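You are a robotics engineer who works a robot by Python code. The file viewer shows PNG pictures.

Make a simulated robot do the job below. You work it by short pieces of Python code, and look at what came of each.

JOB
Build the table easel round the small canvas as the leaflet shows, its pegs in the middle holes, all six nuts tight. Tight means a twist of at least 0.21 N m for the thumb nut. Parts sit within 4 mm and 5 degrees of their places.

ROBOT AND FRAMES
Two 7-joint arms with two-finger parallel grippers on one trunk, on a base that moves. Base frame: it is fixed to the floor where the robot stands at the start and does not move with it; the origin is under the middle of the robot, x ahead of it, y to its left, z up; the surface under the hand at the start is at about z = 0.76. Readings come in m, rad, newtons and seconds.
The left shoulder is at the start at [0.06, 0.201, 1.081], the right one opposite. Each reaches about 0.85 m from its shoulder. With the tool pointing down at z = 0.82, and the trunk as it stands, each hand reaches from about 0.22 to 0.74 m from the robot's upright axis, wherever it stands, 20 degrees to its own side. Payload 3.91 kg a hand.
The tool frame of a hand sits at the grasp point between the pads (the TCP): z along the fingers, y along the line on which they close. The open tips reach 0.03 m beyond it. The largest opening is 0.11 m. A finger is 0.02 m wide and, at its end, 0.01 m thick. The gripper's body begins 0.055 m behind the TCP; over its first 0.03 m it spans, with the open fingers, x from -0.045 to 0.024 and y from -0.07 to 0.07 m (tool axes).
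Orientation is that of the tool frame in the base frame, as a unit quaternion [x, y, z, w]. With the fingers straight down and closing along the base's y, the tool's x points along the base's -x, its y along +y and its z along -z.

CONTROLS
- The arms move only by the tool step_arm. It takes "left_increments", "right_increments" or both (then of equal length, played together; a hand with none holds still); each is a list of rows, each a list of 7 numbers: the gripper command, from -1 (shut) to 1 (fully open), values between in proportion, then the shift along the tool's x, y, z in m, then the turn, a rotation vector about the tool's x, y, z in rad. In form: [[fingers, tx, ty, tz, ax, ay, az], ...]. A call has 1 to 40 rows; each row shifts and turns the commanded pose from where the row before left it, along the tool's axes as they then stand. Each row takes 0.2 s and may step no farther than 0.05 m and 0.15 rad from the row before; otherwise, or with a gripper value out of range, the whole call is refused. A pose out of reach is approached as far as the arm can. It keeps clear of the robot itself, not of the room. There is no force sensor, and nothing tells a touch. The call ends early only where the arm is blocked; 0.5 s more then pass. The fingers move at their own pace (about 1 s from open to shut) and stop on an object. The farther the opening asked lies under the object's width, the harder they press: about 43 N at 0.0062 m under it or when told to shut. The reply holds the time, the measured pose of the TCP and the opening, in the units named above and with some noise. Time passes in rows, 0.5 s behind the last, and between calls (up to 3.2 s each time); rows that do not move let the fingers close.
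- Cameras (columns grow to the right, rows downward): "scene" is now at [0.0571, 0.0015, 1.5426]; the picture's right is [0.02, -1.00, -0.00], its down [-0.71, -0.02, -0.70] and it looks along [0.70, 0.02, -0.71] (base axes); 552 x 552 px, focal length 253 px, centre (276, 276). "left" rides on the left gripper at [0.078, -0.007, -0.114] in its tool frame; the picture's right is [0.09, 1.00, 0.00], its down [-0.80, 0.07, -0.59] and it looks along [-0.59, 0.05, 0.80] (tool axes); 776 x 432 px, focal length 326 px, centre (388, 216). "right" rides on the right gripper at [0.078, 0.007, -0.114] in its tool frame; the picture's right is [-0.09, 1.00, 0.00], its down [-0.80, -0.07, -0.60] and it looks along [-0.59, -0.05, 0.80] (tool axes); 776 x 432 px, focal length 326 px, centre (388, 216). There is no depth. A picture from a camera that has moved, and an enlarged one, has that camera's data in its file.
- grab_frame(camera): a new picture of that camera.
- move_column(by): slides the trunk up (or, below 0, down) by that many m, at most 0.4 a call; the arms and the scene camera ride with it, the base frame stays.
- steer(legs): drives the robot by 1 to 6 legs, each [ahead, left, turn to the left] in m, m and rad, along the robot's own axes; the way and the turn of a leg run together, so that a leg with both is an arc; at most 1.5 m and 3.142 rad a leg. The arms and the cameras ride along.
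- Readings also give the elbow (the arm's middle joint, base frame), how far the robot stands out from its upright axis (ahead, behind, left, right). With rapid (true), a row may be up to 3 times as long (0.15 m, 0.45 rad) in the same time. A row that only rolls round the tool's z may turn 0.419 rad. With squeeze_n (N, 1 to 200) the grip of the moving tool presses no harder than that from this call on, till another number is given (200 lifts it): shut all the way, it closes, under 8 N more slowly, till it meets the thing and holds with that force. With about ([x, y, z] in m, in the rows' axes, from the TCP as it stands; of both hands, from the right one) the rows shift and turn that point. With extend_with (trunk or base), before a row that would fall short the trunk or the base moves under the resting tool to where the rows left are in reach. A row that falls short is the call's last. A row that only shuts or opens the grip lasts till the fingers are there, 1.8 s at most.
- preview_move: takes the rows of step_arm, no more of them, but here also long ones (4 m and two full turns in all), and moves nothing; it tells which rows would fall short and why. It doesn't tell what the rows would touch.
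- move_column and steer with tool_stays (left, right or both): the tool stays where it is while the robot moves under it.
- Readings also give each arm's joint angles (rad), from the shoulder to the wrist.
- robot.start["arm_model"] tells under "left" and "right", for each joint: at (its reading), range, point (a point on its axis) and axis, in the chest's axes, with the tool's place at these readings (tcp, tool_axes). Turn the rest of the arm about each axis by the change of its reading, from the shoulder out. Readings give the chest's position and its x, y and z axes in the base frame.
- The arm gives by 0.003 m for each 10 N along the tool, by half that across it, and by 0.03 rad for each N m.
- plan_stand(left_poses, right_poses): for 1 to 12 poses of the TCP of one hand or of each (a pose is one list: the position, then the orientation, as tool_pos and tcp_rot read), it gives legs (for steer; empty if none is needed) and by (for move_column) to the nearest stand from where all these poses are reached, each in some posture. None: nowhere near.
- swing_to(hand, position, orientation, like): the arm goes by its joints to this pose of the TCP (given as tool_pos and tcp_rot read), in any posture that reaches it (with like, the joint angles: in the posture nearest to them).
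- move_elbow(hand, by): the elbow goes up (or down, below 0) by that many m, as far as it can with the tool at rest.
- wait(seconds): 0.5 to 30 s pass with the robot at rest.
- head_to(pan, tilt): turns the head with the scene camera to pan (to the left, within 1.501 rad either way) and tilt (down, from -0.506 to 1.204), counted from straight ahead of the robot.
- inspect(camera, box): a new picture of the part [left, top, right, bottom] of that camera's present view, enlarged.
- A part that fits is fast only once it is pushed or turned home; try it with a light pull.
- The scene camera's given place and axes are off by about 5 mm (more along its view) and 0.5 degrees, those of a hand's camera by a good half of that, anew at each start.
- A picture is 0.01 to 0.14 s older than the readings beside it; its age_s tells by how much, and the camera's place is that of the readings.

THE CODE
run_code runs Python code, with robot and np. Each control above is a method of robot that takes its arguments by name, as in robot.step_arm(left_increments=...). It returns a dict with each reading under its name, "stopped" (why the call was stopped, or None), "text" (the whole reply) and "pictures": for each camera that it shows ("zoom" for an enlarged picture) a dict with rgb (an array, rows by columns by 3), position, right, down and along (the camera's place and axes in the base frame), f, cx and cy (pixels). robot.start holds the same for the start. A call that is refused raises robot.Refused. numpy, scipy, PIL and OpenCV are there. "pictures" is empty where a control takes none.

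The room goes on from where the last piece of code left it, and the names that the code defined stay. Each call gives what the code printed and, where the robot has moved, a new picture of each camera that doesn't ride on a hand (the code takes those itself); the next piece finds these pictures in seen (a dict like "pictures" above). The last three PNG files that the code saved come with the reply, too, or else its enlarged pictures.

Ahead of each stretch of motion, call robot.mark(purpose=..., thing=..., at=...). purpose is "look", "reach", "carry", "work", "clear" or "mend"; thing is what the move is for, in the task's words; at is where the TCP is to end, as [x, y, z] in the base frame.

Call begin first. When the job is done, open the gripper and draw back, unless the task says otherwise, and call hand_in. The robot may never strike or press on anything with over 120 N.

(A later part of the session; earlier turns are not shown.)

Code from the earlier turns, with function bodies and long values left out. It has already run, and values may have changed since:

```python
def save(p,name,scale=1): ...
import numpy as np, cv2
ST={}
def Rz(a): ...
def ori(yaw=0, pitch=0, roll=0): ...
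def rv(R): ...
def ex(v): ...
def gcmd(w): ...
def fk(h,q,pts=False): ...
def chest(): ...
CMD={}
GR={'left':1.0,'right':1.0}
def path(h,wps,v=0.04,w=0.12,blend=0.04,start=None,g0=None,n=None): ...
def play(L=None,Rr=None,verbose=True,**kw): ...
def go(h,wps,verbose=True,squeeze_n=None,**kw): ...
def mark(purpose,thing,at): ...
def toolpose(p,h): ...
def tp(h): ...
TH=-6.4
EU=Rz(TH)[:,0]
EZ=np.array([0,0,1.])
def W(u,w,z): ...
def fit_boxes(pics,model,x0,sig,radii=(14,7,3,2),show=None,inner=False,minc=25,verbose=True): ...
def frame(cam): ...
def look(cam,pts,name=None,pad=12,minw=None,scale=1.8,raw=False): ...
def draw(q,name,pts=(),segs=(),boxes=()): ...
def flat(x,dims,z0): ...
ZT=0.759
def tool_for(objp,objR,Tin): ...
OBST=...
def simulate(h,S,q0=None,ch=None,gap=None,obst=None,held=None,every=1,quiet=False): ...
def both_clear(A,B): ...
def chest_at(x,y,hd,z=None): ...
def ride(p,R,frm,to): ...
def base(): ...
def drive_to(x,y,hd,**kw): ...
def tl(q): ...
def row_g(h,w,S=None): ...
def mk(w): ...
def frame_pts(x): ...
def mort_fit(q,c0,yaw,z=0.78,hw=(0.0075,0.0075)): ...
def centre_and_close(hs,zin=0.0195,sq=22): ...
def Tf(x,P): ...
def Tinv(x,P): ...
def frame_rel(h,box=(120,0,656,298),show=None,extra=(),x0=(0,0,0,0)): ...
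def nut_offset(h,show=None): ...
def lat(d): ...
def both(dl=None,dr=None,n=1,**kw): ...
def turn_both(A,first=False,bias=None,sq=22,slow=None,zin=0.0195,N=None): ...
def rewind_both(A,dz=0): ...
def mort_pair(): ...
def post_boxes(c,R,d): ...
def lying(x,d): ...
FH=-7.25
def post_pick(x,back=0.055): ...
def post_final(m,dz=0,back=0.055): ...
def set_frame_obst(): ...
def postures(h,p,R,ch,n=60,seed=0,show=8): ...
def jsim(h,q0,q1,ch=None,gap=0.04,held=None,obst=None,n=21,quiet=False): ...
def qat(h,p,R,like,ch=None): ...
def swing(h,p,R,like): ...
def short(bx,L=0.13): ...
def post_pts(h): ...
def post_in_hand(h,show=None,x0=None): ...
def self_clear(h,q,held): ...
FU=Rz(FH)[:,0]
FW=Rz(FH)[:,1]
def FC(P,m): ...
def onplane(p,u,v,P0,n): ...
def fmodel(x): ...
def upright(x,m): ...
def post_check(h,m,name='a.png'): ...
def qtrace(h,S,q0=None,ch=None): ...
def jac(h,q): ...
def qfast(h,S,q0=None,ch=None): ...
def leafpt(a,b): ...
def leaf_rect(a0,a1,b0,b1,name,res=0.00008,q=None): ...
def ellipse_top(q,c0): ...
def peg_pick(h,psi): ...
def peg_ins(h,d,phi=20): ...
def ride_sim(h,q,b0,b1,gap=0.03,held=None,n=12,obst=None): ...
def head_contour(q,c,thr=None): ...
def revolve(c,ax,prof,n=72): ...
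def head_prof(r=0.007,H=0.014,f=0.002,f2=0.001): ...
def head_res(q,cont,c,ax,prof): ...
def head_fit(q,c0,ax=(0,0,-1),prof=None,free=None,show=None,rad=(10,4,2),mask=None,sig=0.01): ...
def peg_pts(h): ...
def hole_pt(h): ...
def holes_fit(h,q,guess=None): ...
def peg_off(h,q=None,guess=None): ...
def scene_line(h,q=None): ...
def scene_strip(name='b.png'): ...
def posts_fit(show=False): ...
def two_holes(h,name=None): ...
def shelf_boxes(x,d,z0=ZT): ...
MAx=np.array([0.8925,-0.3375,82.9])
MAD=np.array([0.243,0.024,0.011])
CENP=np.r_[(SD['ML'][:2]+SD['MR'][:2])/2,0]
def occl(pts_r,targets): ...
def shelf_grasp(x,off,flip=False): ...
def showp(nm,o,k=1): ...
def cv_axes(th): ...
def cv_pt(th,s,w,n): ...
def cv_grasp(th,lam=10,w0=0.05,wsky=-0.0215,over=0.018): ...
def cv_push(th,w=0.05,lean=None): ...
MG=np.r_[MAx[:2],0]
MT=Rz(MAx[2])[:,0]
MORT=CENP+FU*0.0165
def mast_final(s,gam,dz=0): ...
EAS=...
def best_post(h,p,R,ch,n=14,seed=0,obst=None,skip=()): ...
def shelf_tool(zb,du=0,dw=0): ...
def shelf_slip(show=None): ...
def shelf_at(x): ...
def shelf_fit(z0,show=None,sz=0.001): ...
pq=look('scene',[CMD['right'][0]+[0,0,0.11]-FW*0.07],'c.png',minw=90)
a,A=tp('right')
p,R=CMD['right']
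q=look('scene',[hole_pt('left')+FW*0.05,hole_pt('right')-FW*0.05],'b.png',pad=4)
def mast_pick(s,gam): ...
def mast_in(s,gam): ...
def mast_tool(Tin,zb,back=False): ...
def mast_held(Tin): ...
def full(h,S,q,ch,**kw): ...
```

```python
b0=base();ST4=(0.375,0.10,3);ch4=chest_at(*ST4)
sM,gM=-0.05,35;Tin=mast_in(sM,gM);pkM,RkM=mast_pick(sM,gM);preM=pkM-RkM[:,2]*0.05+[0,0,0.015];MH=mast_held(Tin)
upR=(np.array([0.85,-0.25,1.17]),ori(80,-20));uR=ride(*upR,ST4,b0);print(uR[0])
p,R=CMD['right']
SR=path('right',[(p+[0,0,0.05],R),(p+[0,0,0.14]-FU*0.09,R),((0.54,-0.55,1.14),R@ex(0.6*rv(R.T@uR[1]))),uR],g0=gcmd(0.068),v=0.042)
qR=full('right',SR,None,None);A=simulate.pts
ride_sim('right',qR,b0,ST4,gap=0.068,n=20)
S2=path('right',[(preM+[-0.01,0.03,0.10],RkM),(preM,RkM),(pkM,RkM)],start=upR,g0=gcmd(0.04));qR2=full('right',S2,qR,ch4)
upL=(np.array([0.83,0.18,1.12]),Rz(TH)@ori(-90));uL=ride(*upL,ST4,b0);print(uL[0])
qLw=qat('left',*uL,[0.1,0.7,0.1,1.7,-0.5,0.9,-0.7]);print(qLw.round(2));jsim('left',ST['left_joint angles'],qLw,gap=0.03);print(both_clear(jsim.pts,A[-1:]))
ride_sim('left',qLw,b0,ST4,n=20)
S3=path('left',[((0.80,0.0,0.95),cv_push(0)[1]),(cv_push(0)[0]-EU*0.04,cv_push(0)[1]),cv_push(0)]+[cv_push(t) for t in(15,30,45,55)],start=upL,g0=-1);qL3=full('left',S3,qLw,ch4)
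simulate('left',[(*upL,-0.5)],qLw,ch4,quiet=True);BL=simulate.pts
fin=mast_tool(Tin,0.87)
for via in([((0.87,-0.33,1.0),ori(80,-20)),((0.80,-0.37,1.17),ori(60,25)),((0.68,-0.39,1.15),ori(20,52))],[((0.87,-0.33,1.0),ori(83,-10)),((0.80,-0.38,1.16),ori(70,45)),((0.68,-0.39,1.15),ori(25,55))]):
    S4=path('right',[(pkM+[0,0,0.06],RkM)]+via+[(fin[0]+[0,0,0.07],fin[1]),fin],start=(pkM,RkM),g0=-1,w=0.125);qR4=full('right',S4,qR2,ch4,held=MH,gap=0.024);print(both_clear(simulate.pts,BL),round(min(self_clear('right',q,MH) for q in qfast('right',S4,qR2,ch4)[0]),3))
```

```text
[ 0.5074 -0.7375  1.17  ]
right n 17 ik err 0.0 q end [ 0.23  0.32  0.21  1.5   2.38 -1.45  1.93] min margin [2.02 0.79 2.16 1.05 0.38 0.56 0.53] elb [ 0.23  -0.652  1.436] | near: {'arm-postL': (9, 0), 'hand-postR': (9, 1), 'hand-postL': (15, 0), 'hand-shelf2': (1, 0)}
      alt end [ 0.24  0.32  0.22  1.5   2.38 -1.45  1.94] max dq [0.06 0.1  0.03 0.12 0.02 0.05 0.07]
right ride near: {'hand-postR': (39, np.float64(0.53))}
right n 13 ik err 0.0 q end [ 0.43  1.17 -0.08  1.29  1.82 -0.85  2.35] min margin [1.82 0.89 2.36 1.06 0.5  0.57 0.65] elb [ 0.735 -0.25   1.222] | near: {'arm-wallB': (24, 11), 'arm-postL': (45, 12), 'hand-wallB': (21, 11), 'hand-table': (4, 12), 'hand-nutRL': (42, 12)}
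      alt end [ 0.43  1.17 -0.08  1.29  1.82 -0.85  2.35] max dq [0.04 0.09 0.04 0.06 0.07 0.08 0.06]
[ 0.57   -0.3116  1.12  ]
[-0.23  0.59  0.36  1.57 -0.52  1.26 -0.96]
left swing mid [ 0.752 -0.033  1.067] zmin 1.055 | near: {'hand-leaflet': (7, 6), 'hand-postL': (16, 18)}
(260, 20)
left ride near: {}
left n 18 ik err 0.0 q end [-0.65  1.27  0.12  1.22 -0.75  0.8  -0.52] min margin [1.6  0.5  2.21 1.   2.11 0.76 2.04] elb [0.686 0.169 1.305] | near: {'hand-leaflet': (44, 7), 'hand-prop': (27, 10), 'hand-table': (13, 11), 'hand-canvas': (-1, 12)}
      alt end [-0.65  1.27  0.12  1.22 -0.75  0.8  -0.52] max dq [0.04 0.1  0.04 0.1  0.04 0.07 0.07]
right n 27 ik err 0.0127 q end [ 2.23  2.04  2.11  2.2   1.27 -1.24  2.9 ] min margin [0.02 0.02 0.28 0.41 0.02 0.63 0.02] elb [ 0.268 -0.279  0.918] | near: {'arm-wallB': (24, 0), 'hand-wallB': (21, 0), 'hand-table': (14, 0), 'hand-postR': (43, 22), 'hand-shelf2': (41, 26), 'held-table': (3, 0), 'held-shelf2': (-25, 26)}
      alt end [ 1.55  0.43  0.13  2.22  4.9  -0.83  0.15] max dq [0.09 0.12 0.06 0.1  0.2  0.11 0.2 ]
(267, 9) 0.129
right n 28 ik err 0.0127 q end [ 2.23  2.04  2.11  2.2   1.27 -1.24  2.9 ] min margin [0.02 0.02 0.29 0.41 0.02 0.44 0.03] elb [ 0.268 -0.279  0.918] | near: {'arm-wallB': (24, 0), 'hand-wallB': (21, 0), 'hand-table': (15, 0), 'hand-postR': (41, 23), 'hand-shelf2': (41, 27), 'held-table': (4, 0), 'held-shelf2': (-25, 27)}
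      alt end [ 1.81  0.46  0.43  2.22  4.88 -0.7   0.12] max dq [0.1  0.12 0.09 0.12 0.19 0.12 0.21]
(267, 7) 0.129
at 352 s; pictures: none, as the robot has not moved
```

```python
SR=path('right',[(p+[0,0,0.05],R),(p+[0,0,0.14]-FU*0.09,R),((0.55,-0.44,1.13),R)],g0=gcmd(0.068),v=0.042)
qR=full('right',SR,None,None);A=simulate.pts
upR=(np.array([0.85,-0.24,1.18]),ori(80,-25));uR=ride(*upR,ST4,b0)
qRw=qat('right',*uR,[-0.1,0.35,-0.5,1.5,-0.5,1.3,-1.3]);print(qRw.round(2));jsim('right',qR,qRw,gap=0.068);ride_sim('right',qRw,b0,ST4,gap=0.068,n=20)
simulate('right',[(*uR,0.2)],qRw,quiet=True);AR=simulate.pts
S2=path('right',[(preM+[-0.01,0.03,0.10],RkM),(preM,RkM),(pkM,RkM)],start=upR,g0=gcmd(0.04));qR2=full('right',S2,qRw,ch4)
for via in([((0.87,-0.33,1.0),ori(80,-20)),((0.80,-0.37,1.17),ori(60,25)),((0.68,-0.39,1.15),ori(20,52))],[((0.87,-0.33,1.0),ori(83,-10)),((0.80,-0.38,1.16),ori(70,45)),((0.68,-0.39,1.15),ori(25,55))]):
    S4=path('right',[(pkM+[0,0,0.06],RkM)]+via+[(fin[0]+[0,0,0.07],fin[1]),fin],start=(pkM,RkM),g0=-1,w=0.125);qR4=full('right',S4,qR2,ch4,held=MH,gap=0.024);print(round(min(self_clear('right',q,MH) for q in qfast('right',S4,qR2,ch4)[0]),3))
for pos in((0.80,0.18,1.20),(0.78,0.22,1.22),(0.80,0.22,1.18)):
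    upL=(np.array(pos),Rz(TH)@ori(-90));uL=ride(*upL,ST4,b0)
    qLw=qat('left',*uL,[0.1,0.5,0.3,1.7,-0.5,1.2,-0.7]);print(pos,qLw.round(2));jsim('left',ST['left_joint angles'],qLw,gap=0.03);print(both_clear(jsim.pts,AR))
```

```text
right n 10 ik err 0.0 q end [-0.09  0.54  0.48  1.6   2.58 -1.3   2.32] min margin [2.03 0.79 2.09 1.05 0.29 0.71 0.54] elb [ 0.306 -0.613  1.42 ] | near: {'arm-postL': (9, 0), 'hand-postR': (9, 0), 'hand-postL': (15, 0), 'hand-shelf2': (1, 0)}
      alt end [-0.09  0.55  0.48  1.6   2.57 -1.3   2.32] max dq [0.04 0.1  0.02 0.12 0.03 0.05 0.05]
[-0.31  0.36 -0.42  1.5  -0.65  1.4  -1.27]
right swing mid [ 0.751 -0.483  1.272] zmin 1.13 | near: {'hand-postR': (23, 1)}
right ride near: {'hand-postR': (50, np.float64(0.53))}
right n 13 ik err 0.0 q end [ 0.18  1.25 -0.52  1.29 -0.84  0.61 -0.98] min margin [1.95 0.81 2.04 1.06 2.02 0.63 1.74] elb [ 0.763 -0.171  1.225] | near: {'arm-wallB': (24, 11), 'hand-wallB': (21, 11), 'hand-table': (4, 12), 'hand-nutRL': (42, 12)}
      alt end [ 0.17  1.25 -0.53  1.29 -0.84  0.61 -0.98] max dq [0.06 0.09 0.02 0.06 0.03 0.1  0.04]
right n 27 ik err 0.0 q end [ 1.07  0.46 -0.42  2.22  1.81  1.04 -2.93] min margin [1.18 0.84 2.04 0.41 1.05 0.64 0.07] elb [ 0.527 -0.322  1.382] | near: {'arm-wallB': (24, 0), 'hand-wallB': (21, 0), 'hand-table': (14, 0), 'hand-postR': (43, 22), 'hand-shelf2': (41, 26), 'held-table': (3, 0), 'held-shelf2': (-25, 26)}
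      alt end [ 1.11  0.45 -0.38  2.22  1.81  1.03 -2.94] max dq [0.08 0.13 0.05 0.1  0.21 0.1  0.18]
0.13
right n 28 ik err 0.0 q end [ 1.3   0.43 -0.16  2.22  1.79  0.94 -2.96] min margin [0.95 0.84 2.04 0.41 1.07 0.41 0.04] elb [ 0.493 -0.329  1.385] | near: {'arm-wallB': (24, 0), 'hand-wallB': (21, 0), 'hand-table': (15, 0), 'hand-postR': (41, 23), 'hand-shelf2': (41, 27), 'held-table': (4, 0), 'held-shelf2': (-25, 27)}
      alt end [ 1.35  0.43 -0.1   2.22  1.78  0.92 -2.97] max dq [0.09 0.14 0.09 0.12 0.19 0.11 0.18]
0.128
(0.8, 0.18, 1.2) [-0.19  0.47  0.53  1.51 -0.5   1.47 -0.93]
left swing mid [ 0.76  -0.029  1.108] zmin 1.062 | near: {'hand-leaflet': (21, 5), 'hand-postL': (48, 17)}
(239, 20)
(0.78, 0.22, 1.22) [-0.11  0.35  0.54  1.57 -0.46  1.51 -1.01]
left swing mid [ 0.747 -0.002  1.122] zmin 1.065 | near: {'hand-leaflet': (32, 5)}
(267, 12)
(0.8, 0.22, 1.18) [-0.09  0.42  0.51  1.6  -0.5   1.4  -1.01]
left swing mid [ 0.744 -0.008  1.099] zmin 1.062 | near: {'hand-leaflet': (24, 6)}
(267, 13)
at 352 s; pictures: none, as the robot has not moved
```

```python
def fkw(h,q,ch=None):
    c,Cm=ch if ch is not None else chest();p_,R_=fk(h,q);return Cm@p_+c,Cm@R_
qa=np.array([0.43,1.17,-0.08,1.29,1.82,-0.85,2.35]);qa=qat('right',pkM+[0,0,0.06],RkM,qa,ch4);qb=qat('right',fin[0]+[0,0,0.07],fin[1],[1.0,0.4,-0.4,2.25,-1.3,-0.95,0.2],ch4)
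for t in np.linspace(0,1,6):
    p_,R_=fkw('right',qa*(1-t)+qb*t,ch4);print(p_.round(3),'z',R_[:,2].round(2),'mast up',(-R_@Tin[1][:,0]).round(2))
RS=[fkw('right',qa*(1-t)+qb*t,ch4)[1] for t in(0.25,0.5,0.75)]
S4=path('right',[(pkM+[0,0,0.06],RkM),((0.86,-0.34,1.03),RS[0]),((0.78,-0.37,1.19),RS[1]),((0.68,-0.39,1.16),RS[2]),(fin[0]+[0,0,0.07],fin[1]),fin],start=(pkM,RkM),g0=-1,w=0.125)
q0_=qat('right',pkM,RkM,qa,ch4);qR4=full('right',S4,q0_,ch4,held=MH,gap=0.024)
# the other branch, through the straight wrist
qa2=qat('right',pkM+[0,0,0.06],RkM,qR2,ch4);RS2=[fkw('right',qa2*(1-t)+qb*t,ch4)[1] for t in(0.25,0.5,0.75)];print([r[:,2].round(2) for r in RS2],[(-r@Tin[1][:,0]).round(2) for r in RS2])
S5=path('right',[(pkM+[0,0,0.06],RkM),((0.86,-0.34,1.03),RS2[0]),((0.78,-0.37,1.19),RS2[1]),((0.68,-0.39,1.16),RS2[2]),(fin[0]+[0,0,0.07],fin[1]),fin],start=(pkM,RkM),g0=-1,w=0.125)
qR5=full('right',S5,qR2,ch4,held=MH,gap=0.024)
```

```text
[ 0.888 -0.37   0.851] z [-0.07 -0.57 -0.82] mast up [ 0.12  0.99 -0.  ]
[ 0.861 -0.5    0.938] z [ 0.13 -0.85 -0.51] mast up [-0.55  0.77 -0.31]
[ 0.834 -0.556  1.014] z [ 0.41 -0.87 -0.26] mast up [-0.97  0.24 -0.1 ]
[ 0.8   -0.548  1.052] z [ 0.67 -0.71 -0.21] mast up [-0.88 -0.16  0.44]
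[ 0.744 -0.489  1.05 ] z [ 0.83 -0.43 -0.35] mast up [-0.43 -0.22  0.87]
[ 0.663 -0.395  1.029] z [ 0.81 -0.1  -0.57] mast up [-0.  0.  1.]
right n 40 ik err 0.0001 q end [-0.67 -1.17 -1.68  2.22 -1.67  0.21 -0.01] min margin [1.58 0.29 0.89 0.17 1.02 0.81 0.66] elb [ 0.212 -0.338  1.198] | near: {'arm-wallB': (24, 0), 'hand-wallB': (21, 0), 'hand-table': (14, 0), 'hand-postL': (36, 23), 'hand-shelf2': (41, 39), 'held-wallB': (42, 10), 'held-table': (3, 0), 'held-postL': (-6, 14), 'held-shelf2': (-25, 39)}
      alt end [-0.7  -1.03 -1.78  2.22 -1.83  0.05  0.22] max dq [0.11 0.2  0.16 0.06 0.22 0.15 0.16]
[array([ 0.13, -0.45, -0.88]), array([ 0.35, -0.33, -0.88]), array([ 0.6 , -0.21, -0.78])] [array([0.35, 0.91, 0.24]), array([0.44, 0.7 , 0.57]), array([0.31, 0.38, 0.87])]
right n 24 ik err 0.0 q end [-0.71 -0.98 -1.82  2.22 -0.6  -0.01 -0.98] min margin [1.54 0.49 0.75 0.4  2.02 1.2  1.99] elb [ 0.244 -0.346  1.257] | near: {'arm-wallB': (24, 0), 'hand-wallB': (21, 0), 'hand-table': (14, 0), 'hand-postL': (44, 19), 'hand-shelf2': (41, 23), 'held-table': (3, 0), 'held-shelf2': (-25, 23)}
      alt end [-0.71 -0.98 -1.82  2.22 -0.55 -0.01 -1.04] max dq [0.12 0.13 0.19 0.09 0.05 0.11 0.04]
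at 352 s; pictures: none, as the robot has not moved
```

```python
for sM,gM in((-0.025,55),(-0.025,50)):
    Tin=mast_in(sM,gM);pkM,RkM=mast_pick(sM,gM);MH=mast_held(Tin);fin=mast_tool(Tin,0.87,True);print('==',sM,gM,pkM,fin[0],fin[1][:,2].round(2))
    o1=best_post('right',pkM,RkM,ch4,n=40,skip=('wallB',));showp('pick',o1,2);showp('pick',[o for o in o1 if o[1][5]*o1[0][1][5]<0],1)
    o2=best_post('right',*fin,ch4,n=40);showp('fin',o2,2);showp('fin',[o for o in o2 if o[1][5]*o2[0][1][5]<0],1)
    for qs_ in(o1[0][1],([o[1] for o in o1 if o[1][5]*o1[0][1][5]<0] or [o1[0][1]])[0]):
      for Rm in(ori(105,-10),ori(100,15),ori(125,-15)):
        S4=path('right',[(pkM+[0,0,0.06],RkM),((0.85,-0.37,1.0),Rm),(fin[0]+[0,0,0.07]+FU*0.03,fin[1]),fin],start=(pkM,RkM),g0=-1,w=0.125);qR4=simulate('right',S4,qs_,ch4,held=MH,gap=0.024)
```

```text
== -0.025 55 [ 0.8924 -0.3379  0.7837] [ 0.7088 -0.4012  0.9911] [-0.57  0.07 -0.82]
   pick 1.2 [-0.03  1.5  -0.69  1.22 -0.91  0.82 -0.68] elb [ 0.78 -0.08  1.17] leaflet 75 mg 0.56
   pick 1.2 [-0.02  1.49 -0.67  1.22 -0.93  0.83 -0.67] elb [ 0.78 -0.08  1.17] leaflet 77 mg 0.57
   pick 1.1 [ 0.1   1.42 -0.46  1.22  1.96 -0.95  2.56] elb [ 0.78 -0.13  1.18] canvas 83 mg 0.44
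   fin 1.2 [ 0.02  1.13 -1.43  1.4   0.47  1.46  2.11] elb [ 0.75 -0.14  1.28] wallB 83 mg 0.55
   fin 1.2 [ 0.13  0.87 -1.03  1.4   0.1   1.38  2.39] elb [ 0.71 -0.19  1.34] wallB 83 mg 0.61
   fin 0.82 [ 1.12  0.73  0.68  1.4   2.27 -1.68 -0.04] elb [ 0.56 -0.37  1.31] wallB 83 mg 0.33
right n 24 ik err 0.0102 q end [ 1.37  1.01  1.27  1.41 -1.22  1.99 -2.98] min margin [0.88 0.58 1.3  1.04 1.64 0.02 0.02] elb [ 0.518 -0.419  1.217] | near: {'arm-wallB': (23, 0), 'hand-wallB': (21, 0), 'hand-table': (12, 0), 'held-table': (3, 0), 'held-shelf2': (-25, 23)}
right n 26 ik err 0.0108 q end [ 1.37  1.01  1.27  1.41 -1.22  1.99 -2.98] min margin [0.88 0.59 1.3  1.11 1.64 0.02 0.02] elb [ 0.518 -0.419  1.217] | near: {'arm-wallB': (23, 0), 'hand-wallB': (21, 0), 'hand-table': (12, 0), 'held-table': (4, 0), 'held-shelf2': (-25, 25)}
right n 23 ik err 0.0098 q end [ 1.37  1.01  1.27  1.41 -1.22  1.99 -2.98] min margin [0.88 0.59 1.3  0.95 1.64 0.02 0.02] elb [ 0.518 -0.419  1.217] | near: {'arm-wallB': (23, 0), 'hand-wallB': (21, 0), 'hand-table': (12, 0), 'held-table': (4, 0), 'held-shelf2': (-25, 22)}
right n 24 ik err 0.0 q end [ 0.86  0.65  0.23  1.4   2.49 -1.54 -0.19] min margin [1.4  0.67 2.11 1.04 0.21 0.31 0.45] elb [ 0.59  -0.328  1.343] | near: {'arm-wallB': (23, 0), 'hand-wallB': (21, 0), 'hand-table': (12, 0), 'held-table': (3, 0), 'held-shelf2': (-25, 23)}
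right n 26 ik err 0.0 q end [ 0.94  0.67  0.37  1.4   2.43 -1.58 -0.14] min margin [1.31 0.67 2.11 1.11 0.03 0.25 0.45] elb [ 0.579 -0.341  1.335] | near: {'arm-wallB': (23, 0), 'hand-wallB': (21, 0), 'hand-table': (12, 0), 'held-table': (4, 0), 'held-shelf2': (-25, 25)}
right n 23 ik err 0.0 q end [ 0.84  0.65  0.2   1.4   2.51 -1.53 -0.2 ] min margin [1.41 0.67 2.11 0.95 0.24 0.32 0.45] elb [ 0.592 -0.325  1.345] | near: {'arm-wallB': (23, 0), 'hand-wallB': (21, 0), 'hand-table': (12, 0), 'held-table': (4, 0), 'held-shelf2': (-25, 22)}
== -0.025 50 [ 0.8923 -0.3395  0.7858] [ 0.7109 -0.4015  0.9895] [-0.64  0.08 -0.77]
   pick 1.2 [-0.    1.44 -0.66  1.25 -0.9   0.76 -0.73] elb [ 0.78 -0.1   1.19] leaflet 90 mg 0.62
   pick 1.2 [-0.13  1.58 -0.95  1.25 -0.43  0.63 -0.98] elb [ 0.78 -0.04  1.16] leaflet 64 mg 0.48
   pick 1.18 [ 0.14  1.36 -0.39  1.25  1.94 -0.91  2.53] elb [ 0.77 -0.15  1.2 ] postL 101 mg 0.47
   fin 1.2 [ 0.14  0.94 -1.05  1.33  0.1   1.46  2.39] elb [ 0.72 -0.19  1.32] wallB 66 mg 0.55
   fin 1.2 [ 0.09  1.02 -1.19  1.33  0.23  1.48  2.29] elb [ 0.73 -0.17  1.3 ] wallB 66 mg 0.53
   fin 0.64 [ 0.68  0.7  -0.03  1.33  2.61 -1.57 -0.27] elb [ 0.62 -0.31  1.34] wallB 66 mg 0.26
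right n 24 ik err 0.0178 q end [ 1.29  0.98  1.14  1.38 -1.16  1.99 -2.98] min margin [0.96 0.65 1.43 1.05 1.7  0.02 0.02] elb [ 0.537 -0.411  1.228] | near: {'arm-wallB': (23, 0), 'hand-wallB': (21, 0), 'hand-table': (12, 0), 'held-table': (3, 0), 'held-shelf2': (-25, 23)}
right n 26 ik err 0.0185 q end [ 1.29  0.98  1.14  1.38 -1.16  1.99 -2.98] min margin [0.96 0.65 1.43 1.05 1.7  0.02 0.02] elb [ 0.537 -0.411  1.228] | near: {'arm-wallB': (23, 0), 'hand-wallB': (21, 0), 'hand-table': (13, 0), 'held-table': (3, 0), 'held-shelf2': (-25, 25)}
right n 23 ik err 0.0173 q end [ 1.29  0.98  1.14  1.38 -1.16  1.99 -2.98] min margin [0.96 0.65 1.43 0.96 1.7  0.02 0.02] elb [ 0.537 -0.411  1.228] | near: {'arm-wallB': (23, 0), 'hand-wallB': (21, 0), 'hand-table': (13, 0), 'held-table': (4, 0), 'held-postL': (43, 13), 'held-shelf2': (-25, 22)}
right n 24 ik err 0.0 q end [ 0.85  0.71  0.26  1.33  2.46 -1.64 -0.17] min margin [1.4  0.73 2.17 1.05 0.23 0.21 0.48] elb [ 0.601 -0.334  1.327] | near: {'arm-wallB': (23, 0), 'hand-wallB': (21, 0), 'hand-table': (12, 0), 'held-table': (3, 0), 'held-shelf2': (-25, 23)}
right n 26 ik err 0.0 q end [ 0.93  0.73  0.39  1.33  2.39 -1.68 -0.13] min margin [1.32 0.73 2.16 1.06 0.06 0.15 0.48] elb [ 0.591 -0.347  1.318] | near: {'arm-wallB': (23, 0), 'hand-wallB': (21, 0), 'hand-table': (13, 0), 'held-table': (3, 0), 'held-shelf2': (-25, 25)}
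right n 23 ik err 0.0 q end [ 0.83  0.71  0.23  1.33  2.48 -1.63 -0.18] min margin [1.42 0.73 2.17 0.96 0.26 0.23 0.48] elb [ 0.604 -0.331  1.328] | near: {'arm-wallB': (23, 0), 'hand-wallB': (21, 0), 'hand-table': (13, 0), 'held-table': (4, 0), 'held-postL': (43, 13), 'held-shelf2': (-25, 22)}
at 352 s; pictures: none, as the robot has not moved
```

```python
sM,gM=-0.025,55;Tin=mast_in(sM,gM);pkM,RkM=mast_pick(sM,gM);MH=mast_held(Tin);fin=mast_tool(Tin,0.87,True);preM=pkM+[0,0,0.04]+MT*0.015
upR=(np.array([0.85,-0.22,1.18]),ori(83,-15));uR=ride(*upR,ST4,b0);print(uR[0])
p,R=CMD['right']
SR=path('right',[(p+[0,0,0.05],R),(p+[0,0,0.14]-FU*0.09,R),((0.54,-0.55,1.14),R@ex(0.6*rv(R.T@uR[1]))),uR],g0=gcmd(0.068),v=0.042)
qR=full('right',SR,None,None);AR=simulate.pts;ride_sim('right',qR,b0,ST4,gap=0.068,n=20)
S2=path('right',[((0.885,-0.27,0.98),ori(83,-45)),(preM,RkM),(pkM,RkM)],start=upR,g0=gcmd(0.04));qR2=full('right',S2,qR,ch4)
S4=path('right',[(pkM+[0,0,0.06],RkM),((0.85,-0.37,1.0),ori(125,-15)),(fin[0]+[0,0,0.07]+FU*0.03,fin[1]),fin],start=(pkM,RkM),g0=-1,w=0.125);qR4=full('right',S4,qR2,ch4,held=MH,gap=0.024)
occl.o=np.array([0.375+0.062,0.10+0.005,1.605]);print('view',occl(simulate.pts[-1],[MORT+[0,0,0.885],MORT+[0,0,1.11]]))
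upL=(np.array([0.78,0.22,1.22]),Rz(TH)@ori(-90));uL=ride(*upL,ST4,b0);qLw=qat('left',*uL,[0.1,0.5,0.3,1.7,-0.5,1.2,-0.7]);jsim('left',ST['left_joint angles'],qLw,gap=0.03);print(both_clear(jsim.pts,AR[-1:]));ride_sim('left',qLw,b0,ST4,n=20)
```

```text
[ 0.5132 -0.708   1.18  ]
right n 16 ik err 0.0 q end [ 0.23  0.3   0.26  1.5   2.45 -1.46  1.9 ] min margin [2.02 0.8  2.16 1.04 0.36 0.55 0.54] elb [ 0.224 -0.651  1.439] | near: {'arm-postL': (9, 0), 'hand-postR': (9, 0), 'hand-postL': (15, 1), 'hand-shelf2': (1, 0)}
      alt end [ 0.24  0.3   0.28  1.5   2.45 -1.46  1.9 ] max dq [0.06 0.1  0.03 0.12 0.02 0.05 0.08]
right ride near: {}
right n 13 ik err 0.0 q end [ 0.27  1.37 -0.15  1.22  1.66 -1.14  2.62] min margin [1.98 0.69 2.31 1.05 0.44 0.56 0.39] elb [ 0.768 -0.188  1.177] | near: {'arm-wallB': (23, 11), 'hand-wallB': (20, 11), 'hand-table': (1, 12), 'hand-fr1': (44, 12), 'hand-fr2': (43, 12), 'hand-nutRL': (45, 12)}
      alt end [ 0.27  1.37 -0.15  1.22  1.66 -1.14  2.62] max dq [0.03 0.11 0.05 0.08 0.11 0.05 0.1 ]
right n 23 ik err 0.0 q end [ 0.99  0.68  0.44  1.4   2.39 -1.6  -0.12] min margin [1.27 0.72 2.09 0.95 0.36 0.27 0.39] elb [ 0.574 -0.348  1.33 ] | near: {'arm-wallB': (23, 0), 'hand-wallB': (21, 0), 'hand-table': (12, 0), 'held-table': (4, 0), 'held-shelf2': (-25, 22)}
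      alt end [ 0.97  0.67  0.41  1.4   2.41 -1.59 -0.13] max dq [0.1  0.11 0.1  0.1  0.17 0.12 0.28]
view [6, 16]
left swing mid [ 0.747 -0.002  1.122] zmin 1.065 | near: {'hand-leaflet': (32, 5)}
(267, 12)
left ride near: {}
at 352 s; pictures: none, as the robot has not moved
```

```python
mark('clear','shelf',uR[0])
go('right',[(p+[0,0,0.0005],R,gcmd(0.068))],blend=0,n=1,verbose=False);print(ST['right_finger_gap']);assert ST['right_finger_gap']>0.06
play(None,SR)
mark('reach','canvas',upL[0])
swing('left',*uL,qLw)
for h in('left','right'): ride_sim(h,ST[h+'_joint angles'],b0,ST4,gap=0.068,n=20)
q=look('scene',[hole_pt('left')+FW*0.05,hole_pt('right')-FW*0.05],'b.png',pad=4)
```

```text
0.0676
right pos [ 0.5116 -0.71    1.1786] err mm [-1.5628 -1.9936 -1.4   ] rot err deg [-0.15 -0.07 -0.1 ] gap 0.0676 q [ 0.22  0.29  0.25  1.51  2.46 -1.45  1.9 ] elb [ 0.22  -0.651  1.438] t 357.0
left pos [ 0.5296 -0.2631  1.2197] err mm [ 1.0288 -0.3605 -0.3   ] rot err deg [-0.25 -0.04  0.11] gap 0.0296 q [-0.1   0.34  0.54  1.57 -0.45  1.5  -1.02] elb [ 0.322 -0.027  1.446] t 361.8
left ride near: {}
right ride near: {}
at 362 s; pictures: scene, b.png
```

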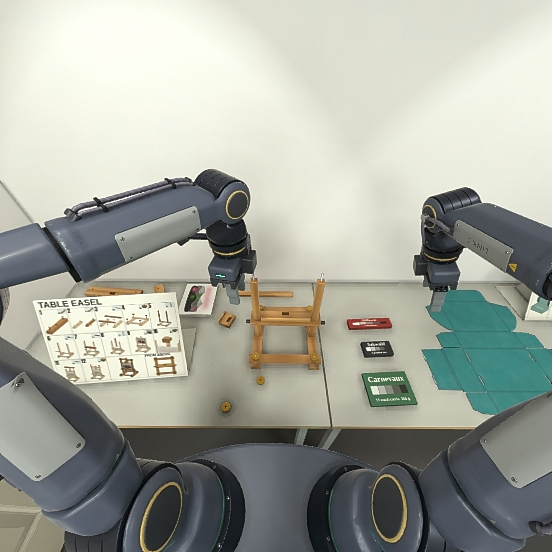

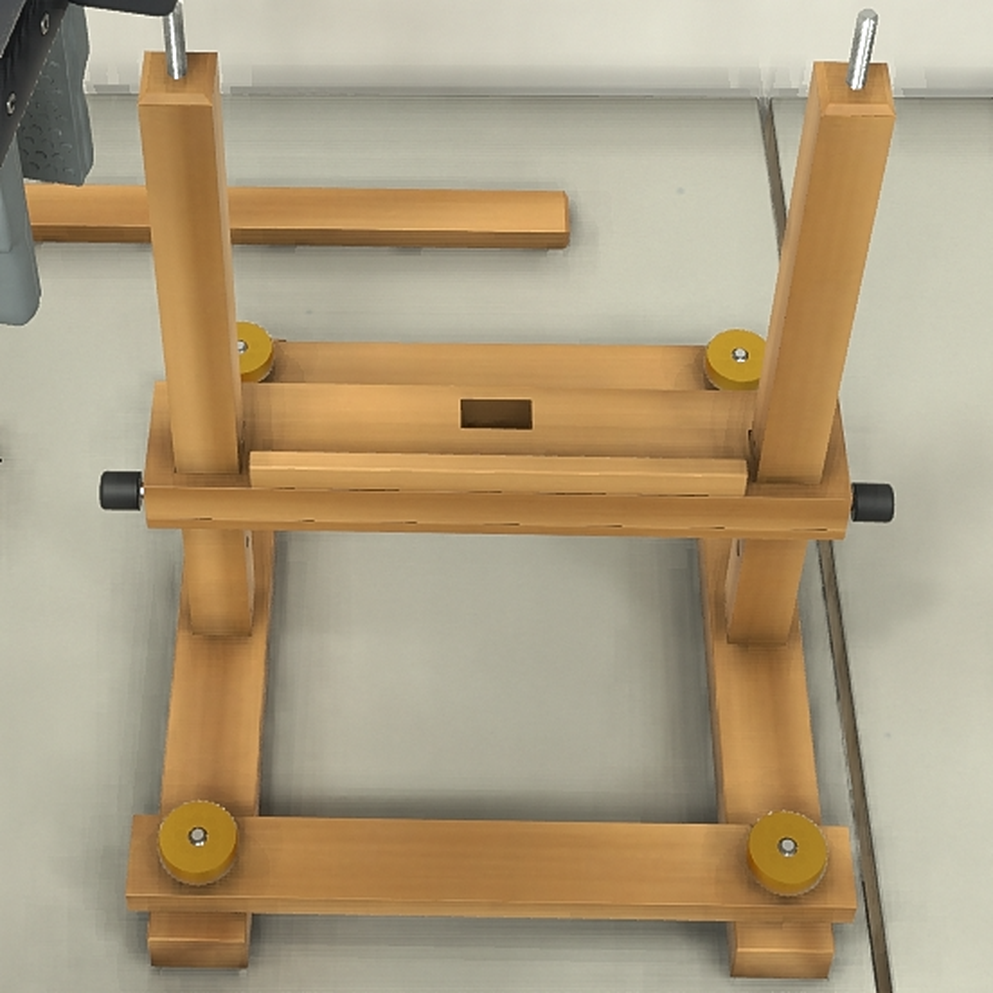

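```python
cm,sz=mort_fit(q,MORT,FH,z=0.8836,hw=(0.0066,0.0124));print('mortise',cm,(cm-MORT)[:2]@np.array([FU[:2],FW[:2]]).T*1000,sz)
mark('reach','mast',pkM)
drive_to(*ST4)
S2=path('right',[((0.885,-0.27,0.98),ori(83,-45),gcmd(0.04)),(preM,RkM)]);qR2=full('right',S2,None,None)
assert min(v[0] for v in simulate.best.values())>0.015
QCV4=look('scene',[(0.797,-0.13,0.775),(0.98,0.03,0.775),(0.73,-0.2,0.77)],None,pad=8)
play(None,S2)
def mast_box(x): return [flat(x,MAD,ZT)]
QR=look('right',[MG+[0,0,ZT],MG-MT*0.125+[0,0,ZT],MG+MT*0.04+[0,0,ZT]],None,pad=40)
x=fit_boxes([QR],mast_box,MAx,[0.003,0.003,1],inner=True,radii=(14,7,4,3,2),show='r.png');print(x)
```

```text
mortise [ 0.6909 -0.3996  0.8836] [ 1.2784 -0.6325] [0.0126 0.0254]
base [0.3749, 0.1009, 0.059] None [0.516, 0.287, 0.377, 0.418]
right n 12 ik err 0.0 q end [ 0.23  1.26 -0.14  1.33  1.69 -1.18  2.62] min margin [2.02 0.8  2.32 1.03 0.44 0.58 0.38] elb [ 0.767 -0.183  1.214] | near: {'arm-wallB': (23, 11), 'hand-wallB': (20, 11), 'hand-table': (41, 11)}
      alt end [ 0.23  1.26 -0.14  1.33  1.69 -1.18  2.62] max dq [0.02 0.11 0.05 0.07 0.11 0.05 0.1 ]
right pos [ 0.8946 -0.3217  0.8235] err mm [ 0.2986  1.3372 -0.2073] rot err deg [ 0.23 -0.17 -0.04] gap 0.0396 q [ 0.22  1.25 -0.15  1.34  1.7  -1.16  2.63] elb [ 0.767 -0.179  1.216] t 368.5
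fit n [115] med px [0.28]
[ 0.892  -0.3405 82.8985]
at 369 s; pictures: scene, r.png
```

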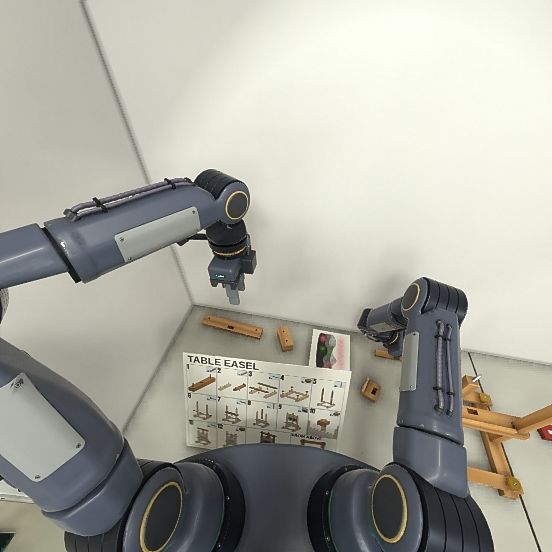

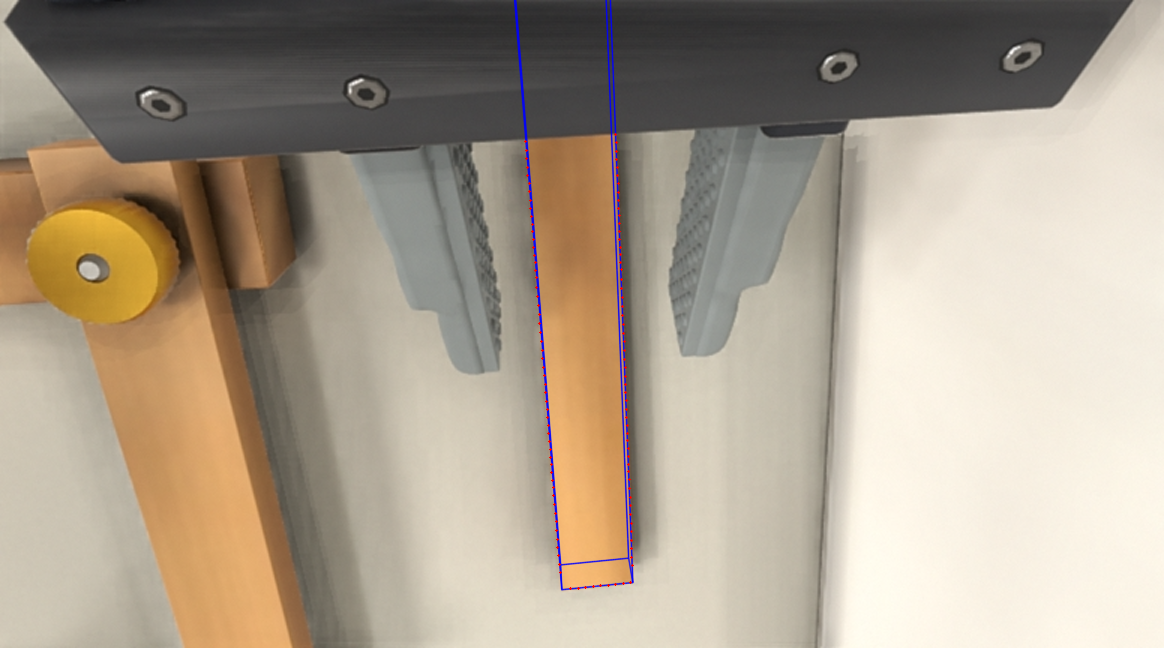

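```python
MAx=x.copy();MG=np.r_[MAx[:2],0];MT=Rz(MAx[2])[:,0];pkM,RkM=mast_pick(sM,gM)
o=CMD['right'][0]-toolpose(QR['raw'],'right')[0];pk=pkM+o+[0,0,0.001]
S=path('right',[(pk+[0,0,0.01]+MT*0.003,RkM,gcmd(0.036)),(pk,RkM,None,0.008)],v=0.025,blend=0.01)
play(None,S+row_g('right',0,S),squeeze_n=35)
def mast_pts(h,T):
    a,A=tp(h);return [a+A@(T[0]+T[1][:,0]*0.008),a+A@(T[0]-T[1][:,0]*0.13)]
QR=look('right',mast_pts('right',Tin),None,pad=20);MREF=QR
x=fit_boxes([QR],mast_box,MAx,[0.003,0.003,1],inner=True,radii=(7,4,3,2),show='a.png');a,A=toolpose(QR['raw'],'right');t=Rz(x[2])[:,0]
MIN=(A.T@(np.r_[x[:2],ZT+0.0055]-t*0.1215-a),Tin[1]);print(x,MIN[0].round(4),Tin[0].round(4),(A.T@-t).round(4))
mark('carry','mast',fin[0])
go('right',[(CMD['right'][0]+[0,0,0.035],)],v=0.015,blend=0.012)
QR2=look('right',mast_pts('right',Tin),'r.png',pad=20);draw(tl(QR2),'r.png',boxes=[(MIN[0]-MIN[1][:,0]*0.1215,MIN[1],MAD)])
```

```text
right pos [ 0.8915 -0.3395  0.7865] err mm [-0.7666  0.8288  2.1247] rot err deg [ 0.18  0.2  -0.23] gap 0.0227 q [ 0.27  1.34 -0.17  1.25  1.68 -1.12  2.63] elb [ 0.772 -0.187  1.183] t 370.6
fit n [127] med px [0.18]
[ 0.8926 -0.3392 82.8858] [ 0.0523 -0.0001  0.1098] [0.0537 0.     0.1102] [ 0.5757 -0.0007  0.8177]
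right pos [ 0.8929 -0.3401  0.8203] err mm [0.6334 0.2288 0.9247] rot err deg [ 0.32  0.12 -0.01] gap 0.0227 q [ 0.25  1.25 -0.16  1.33  1.68 -1.14  2.61] elb [ 0.765 -0.188  1.213] t 371.8
at 372 s; pictures: scene, a.png, r.png
```

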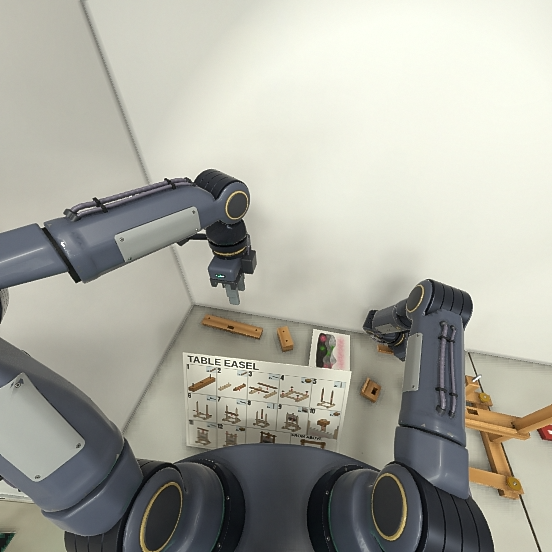

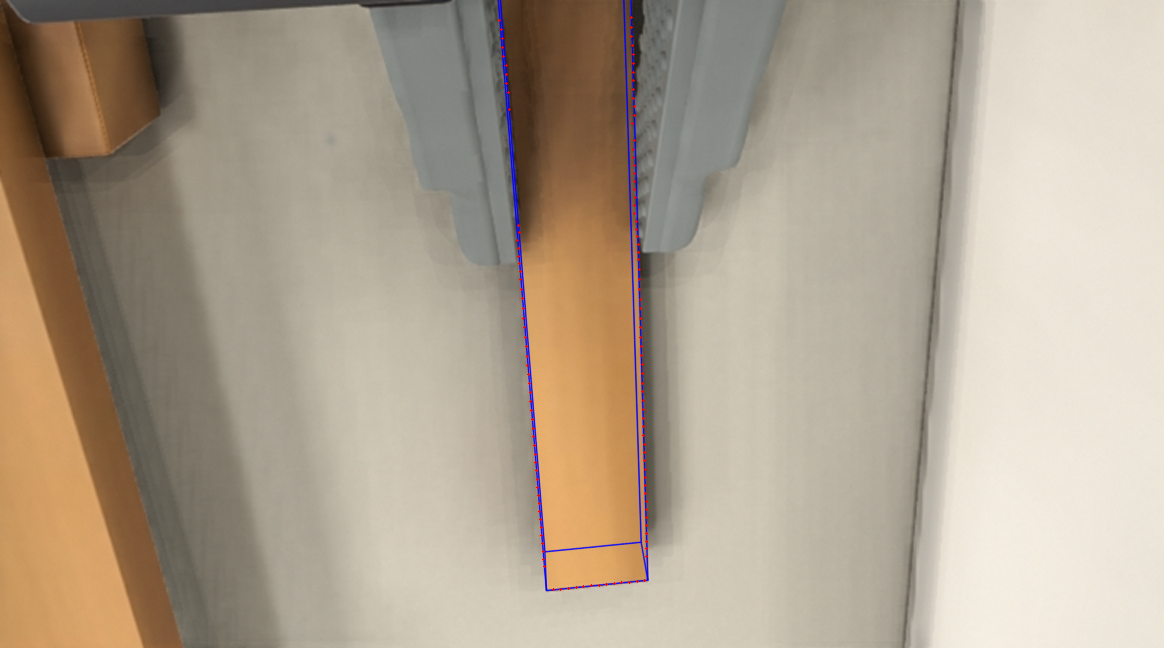

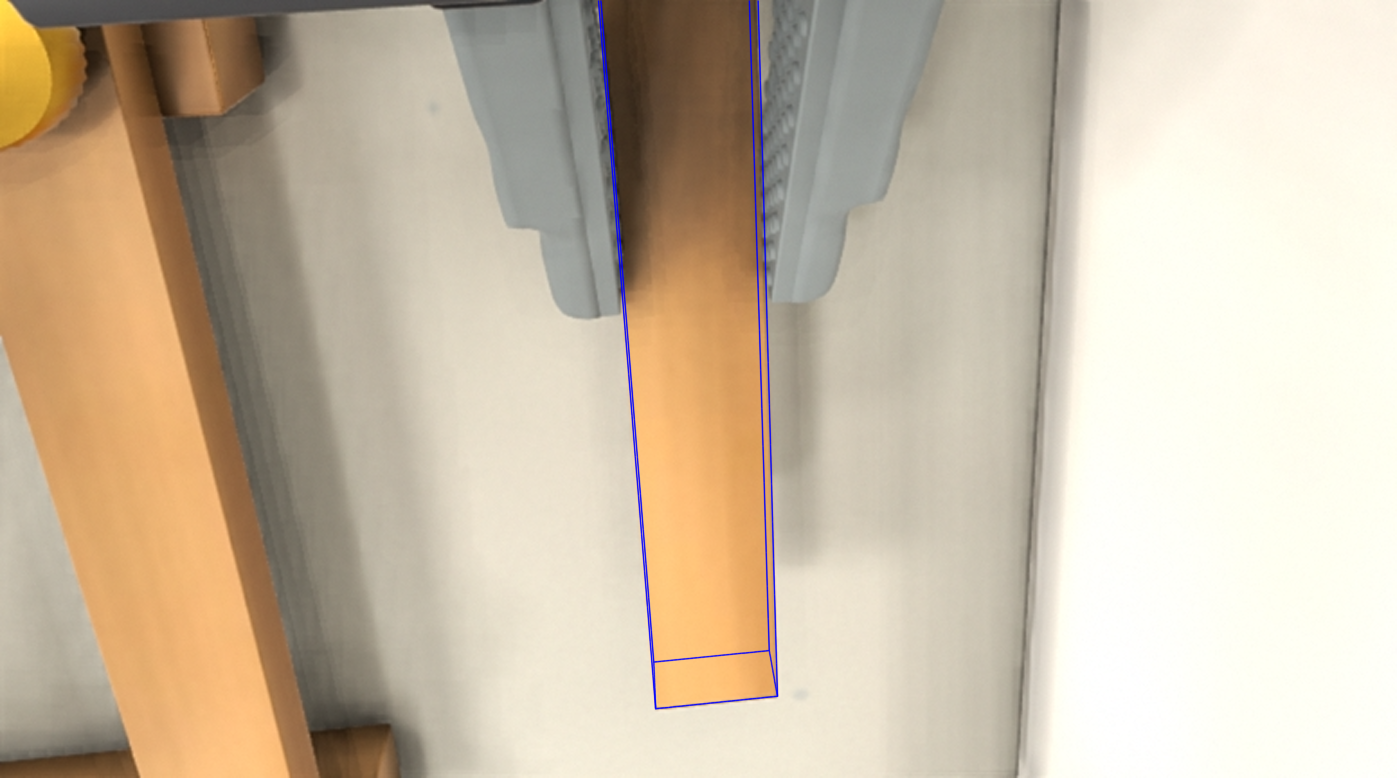

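```python
import inspect
print(OBST.keys() if isinstance(OBST,dict) else OBST)
print(EAS.keys())
print(MORT,CENP,FU,FW,MIN)
p=frame('scene');save(p,'a.png',1.8)
p=frame('right');save(p,'b.png',1.3)
```

```text
dict_keys(['leaflet', 'prop', 'wallL', 'wallB', 'table', 'fr0', 'fr1', 'fr2', 'fr3', 'nutRL', 'nutRR', 'nutFL', 'nutFR', 'postR', 'postL', 'clamp', 'pegML', 'pegMR', 'shelf2', 'holder', 'canvas'])
dict_keys(['mast', 'shelf2'])
[ 0.6898 -0.3988  0.    ] [ 0.6734 -0.3967  0.    ] [ 0.992  -0.1262 -0.    ] [0.1262 0.992  0.    ] (array([ 0.0523, -0.0001,  0.1098]), array([[ 0.5736, -0.    ,  0.8192],
       [ 0.    , -1.    ,  0.    ],
       [ 0.8192, -0.    , -0.5736]]))
at 372 s; pictures: a.png, b.png
```

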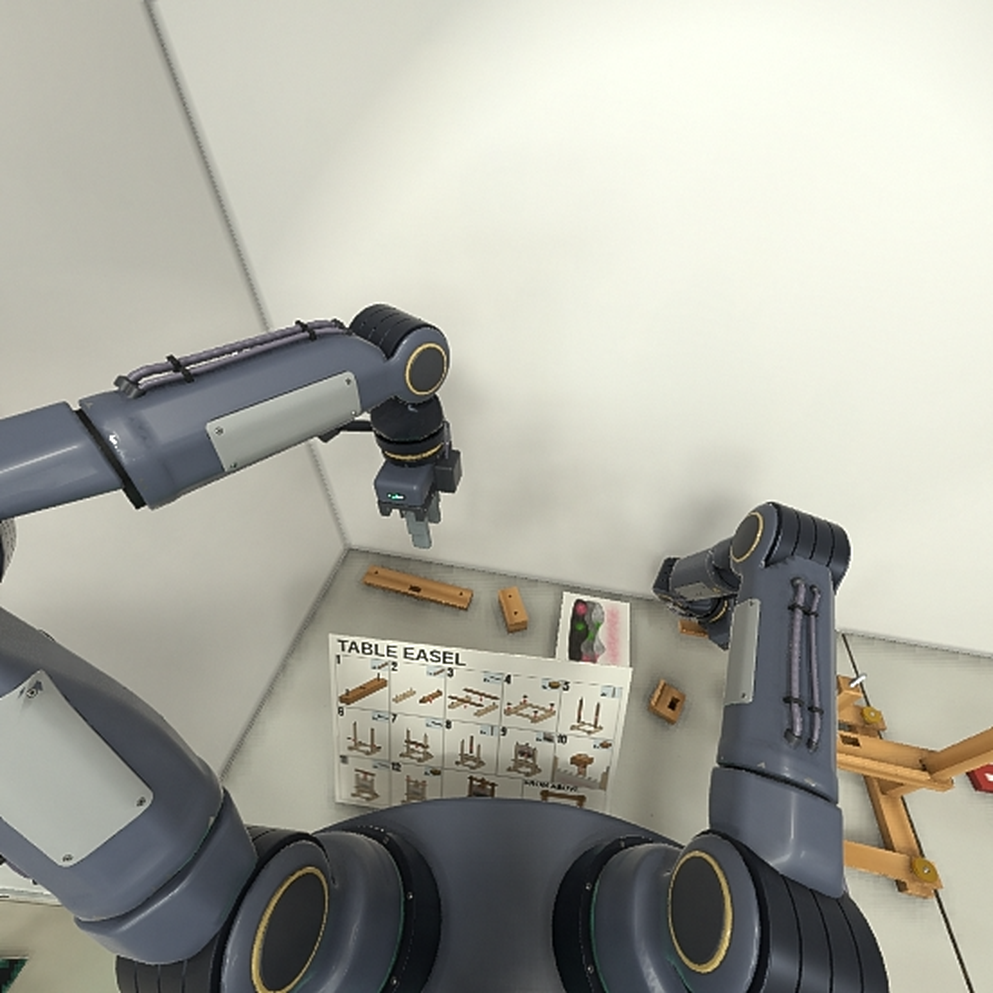

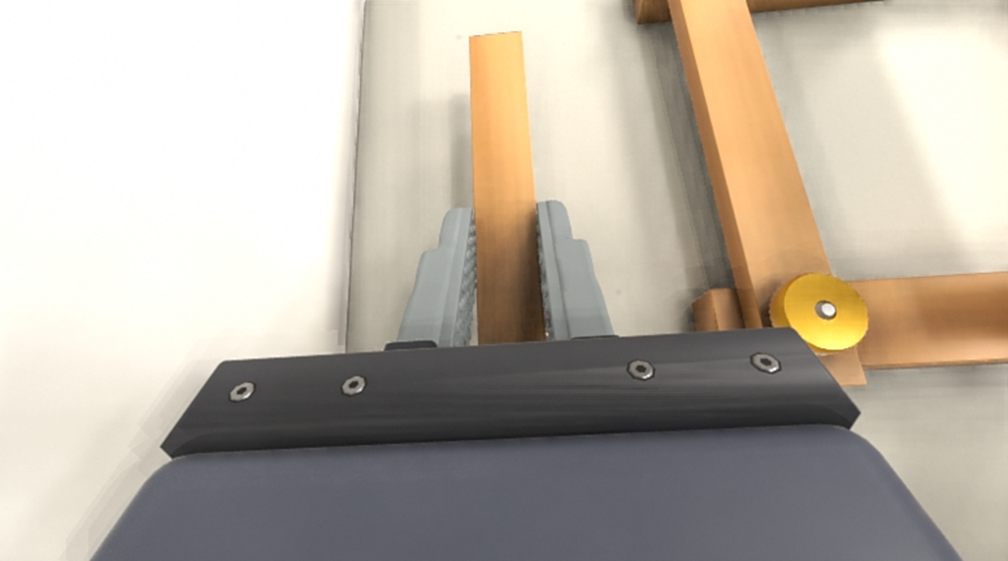

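```python
print(MAD,MH, CMD['right'], GR)
a,A=tp('right')
q=look('right',mast_pts('right',MIN),None,pad=40)
t=tl(q)
def mast_tb(x,T=None):
    T=MIN if T is None else T
    R=T[1]@ex(np.radians([x[3],x[4],x[5]]));c=T[0]+T[1]@np.array(x[:3])
    L=0.09
    return [(c-R[:,0]*L/2,R,(L,MAD[1],MAD[2]))]
xm=fit_boxes([t],mast_tb,[0]*6,[0.003,0.001,0.0007,0.3,0.5,1],radii=(20,10,5,3),show='a.png')
print((xm[:3]*1000).round(2),xm[3:].round(2))
fin=mast_tool(MIN,0.8836+0.006,True)
print(fin, pkM, RkM)
S=path('right',[(pkM+[0,0,0.06],RkM),((0.85,-0.37,1.0),ori(125,-15)),(fin[0]+[0,0,0.05]+FU*0.03,fin[1]),fin],w=0.125)
print(len(S))
q2=full('right',S,ST['right_joint angles'],chest(),gap=0.024,held=MH)
```

```text
[0.243 0.024 0.011] [(np.float64(0.0479760576557875), np.float64(2.4215417089249936e-18), np.float64(0.10200380470369987), 0.013), (np.float64(0.03376410817731159), np.float64(2.4104670205731503e-18), np.float64(0.08170703738409485), 0.013), (np.float64(0.019552158698835677), np.float64(2.3993923322213067e-18), np.float64(0.061410270064489826), 0.013), (np.float64(0.005340209220359757), np.float64(2.3883176438694634e-18), np.float64(0.04111350274488482), 0.013), (np.float64(-0.00887174025811615), np.float64(2.37724295551762e-18), np.float64(0.0208167354252798), 0.013), (np.float64(-0.023083689736592077), np.float64(2.366168267165777e-18), np.float64(0.000519968105674784), 0.013), (np.float64(-0.03729563921506799), np.float64(2.3550935788139336e-18), np.float64(-0.019776799213930246), 0.013), (np.float64(-0.0515075886935439), np.float64(2.3440188904620904e-18), np.float64(-0.04007356653353525), 0.013), (np.float64(-0.06571953817201984), np.float64(2.332944202110247e-18), np.float64(-0.06037033385314028), 0.013), (np.float64(-0.07993148765049574), np.float64(2.3218695137584035e-18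), np.float64(-0.08066710117274528), 0.013)] (array([ 0.8923, -0.3403,  0.8194]), array([[-0.0709, -0.9923, -0.1013],
       [-0.5692,  0.1236, -0.8129],
       [ 0.8192,  0.    , -0.5736]])) {'left': -0.4545454545454546, 'right': -1.0}
fit n [89] med px [0.11]
[ 0.19 -0.06 -0.17] [ 0.   -0.09 -0.01]
(array([ 0.7097, -0.4014,  1.0095]), array([[ 0.8126, -0.1262, -0.569 ],
       [-0.1034, -0.992 ,  0.0724],
       [-0.5736, -0.    , -0.8192]])) [ 0.8919 -0.3409  0.7837] [[-0.0709 -0.9923 -0.1013]
 [-0.5692  0.1236 -0.8129]
 [ 0.8192  0.     -0.5736]]
22
right n 22 ik err 0.0 q end [ 0.98  0.63  0.43  1.41  2.42 -1.62 -0.14] min margin [1.27 0.83 2.11 0.94 0.35 0.29 0.4 ] elb [ 0.573 -0.34   1.343] | near: {'arm-wallB': (24, 0), 'hand-wallB': (21, 0), 'held-table': (37, 0), 'held-shelf2': (-9, 21)}
      alt end [ 0.96  0.62  0.4   1.41  2.43 -1.61 -0.15] max dq [0.1  0.11 0.09 0.1  0.18 0.11 0.29]
at 372 s; pictures: a.png
```

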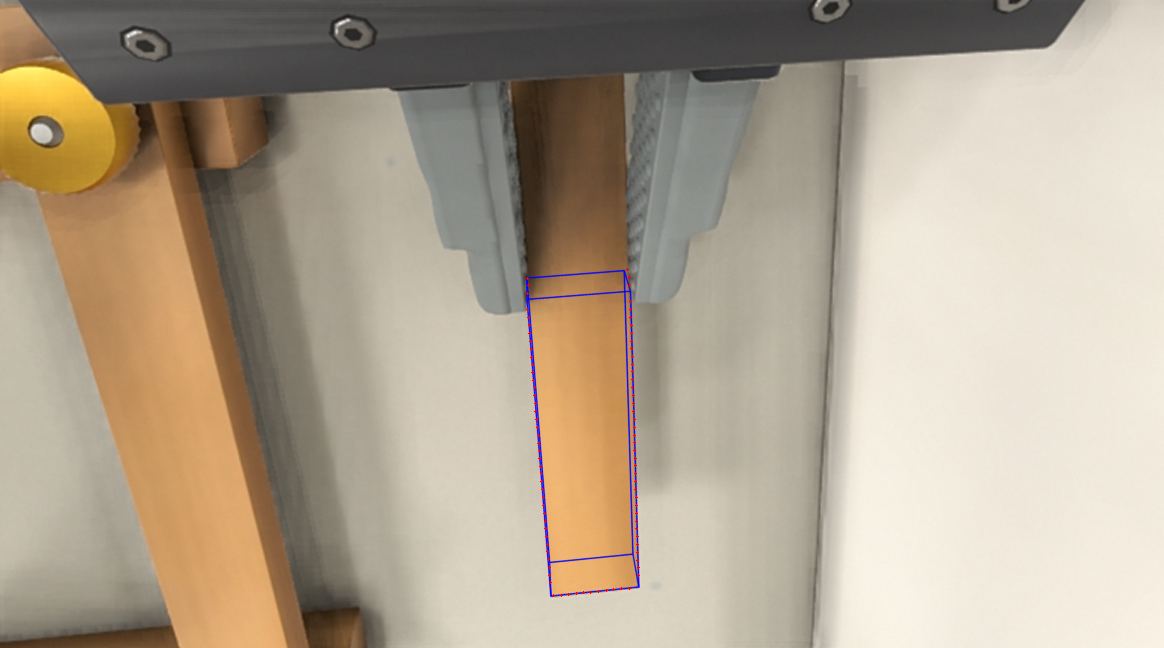

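```python
fin=mast_tool(MIN,0.8836+0.008,True)
fin=(fin[0]+FU*0.002-FW*0.0006,fin[1])
seat=mast_tool(MIN,0.87,True)
mark('carry','mast',seat[0])
S=path('right',[(pkM+[0,0,0.06],RkM),((0.85,-0.37,1.0),ori(125,-15)),(fin[0]+[0,0,0.05]+FU*0.03,fin[1]),fin],w=0.125)
r=play(None,S)
q=look('right',[MORT+[0,0,0.8836]+FW*0.05,MORT+[0,0,0.8836]-FW*0.05,MORT+[0,0,0.93]],'a.png',pad=20)
qs=look('scene',[MORT+[0,0,0.8836]+FW*0.05,MORT+[0,0,0.8836]-FW*0.05,MORT+[0,0,0.95]],'b.png',pad=10)
```

```text
right pos [ 0.7122 -0.403   1.0126] err mm [ 0.5513 -0.7808  1.0654] rot err deg [ 0.06  0.23 -0.22] gap 0.0227 q [ 0.96  0.62  0.39  1.4   2.44 -1.62 -0.16] elb [ 0.573 -0.334  1.346] t 376.6
at 377 s; pictures: scene, a.png, b.png
```

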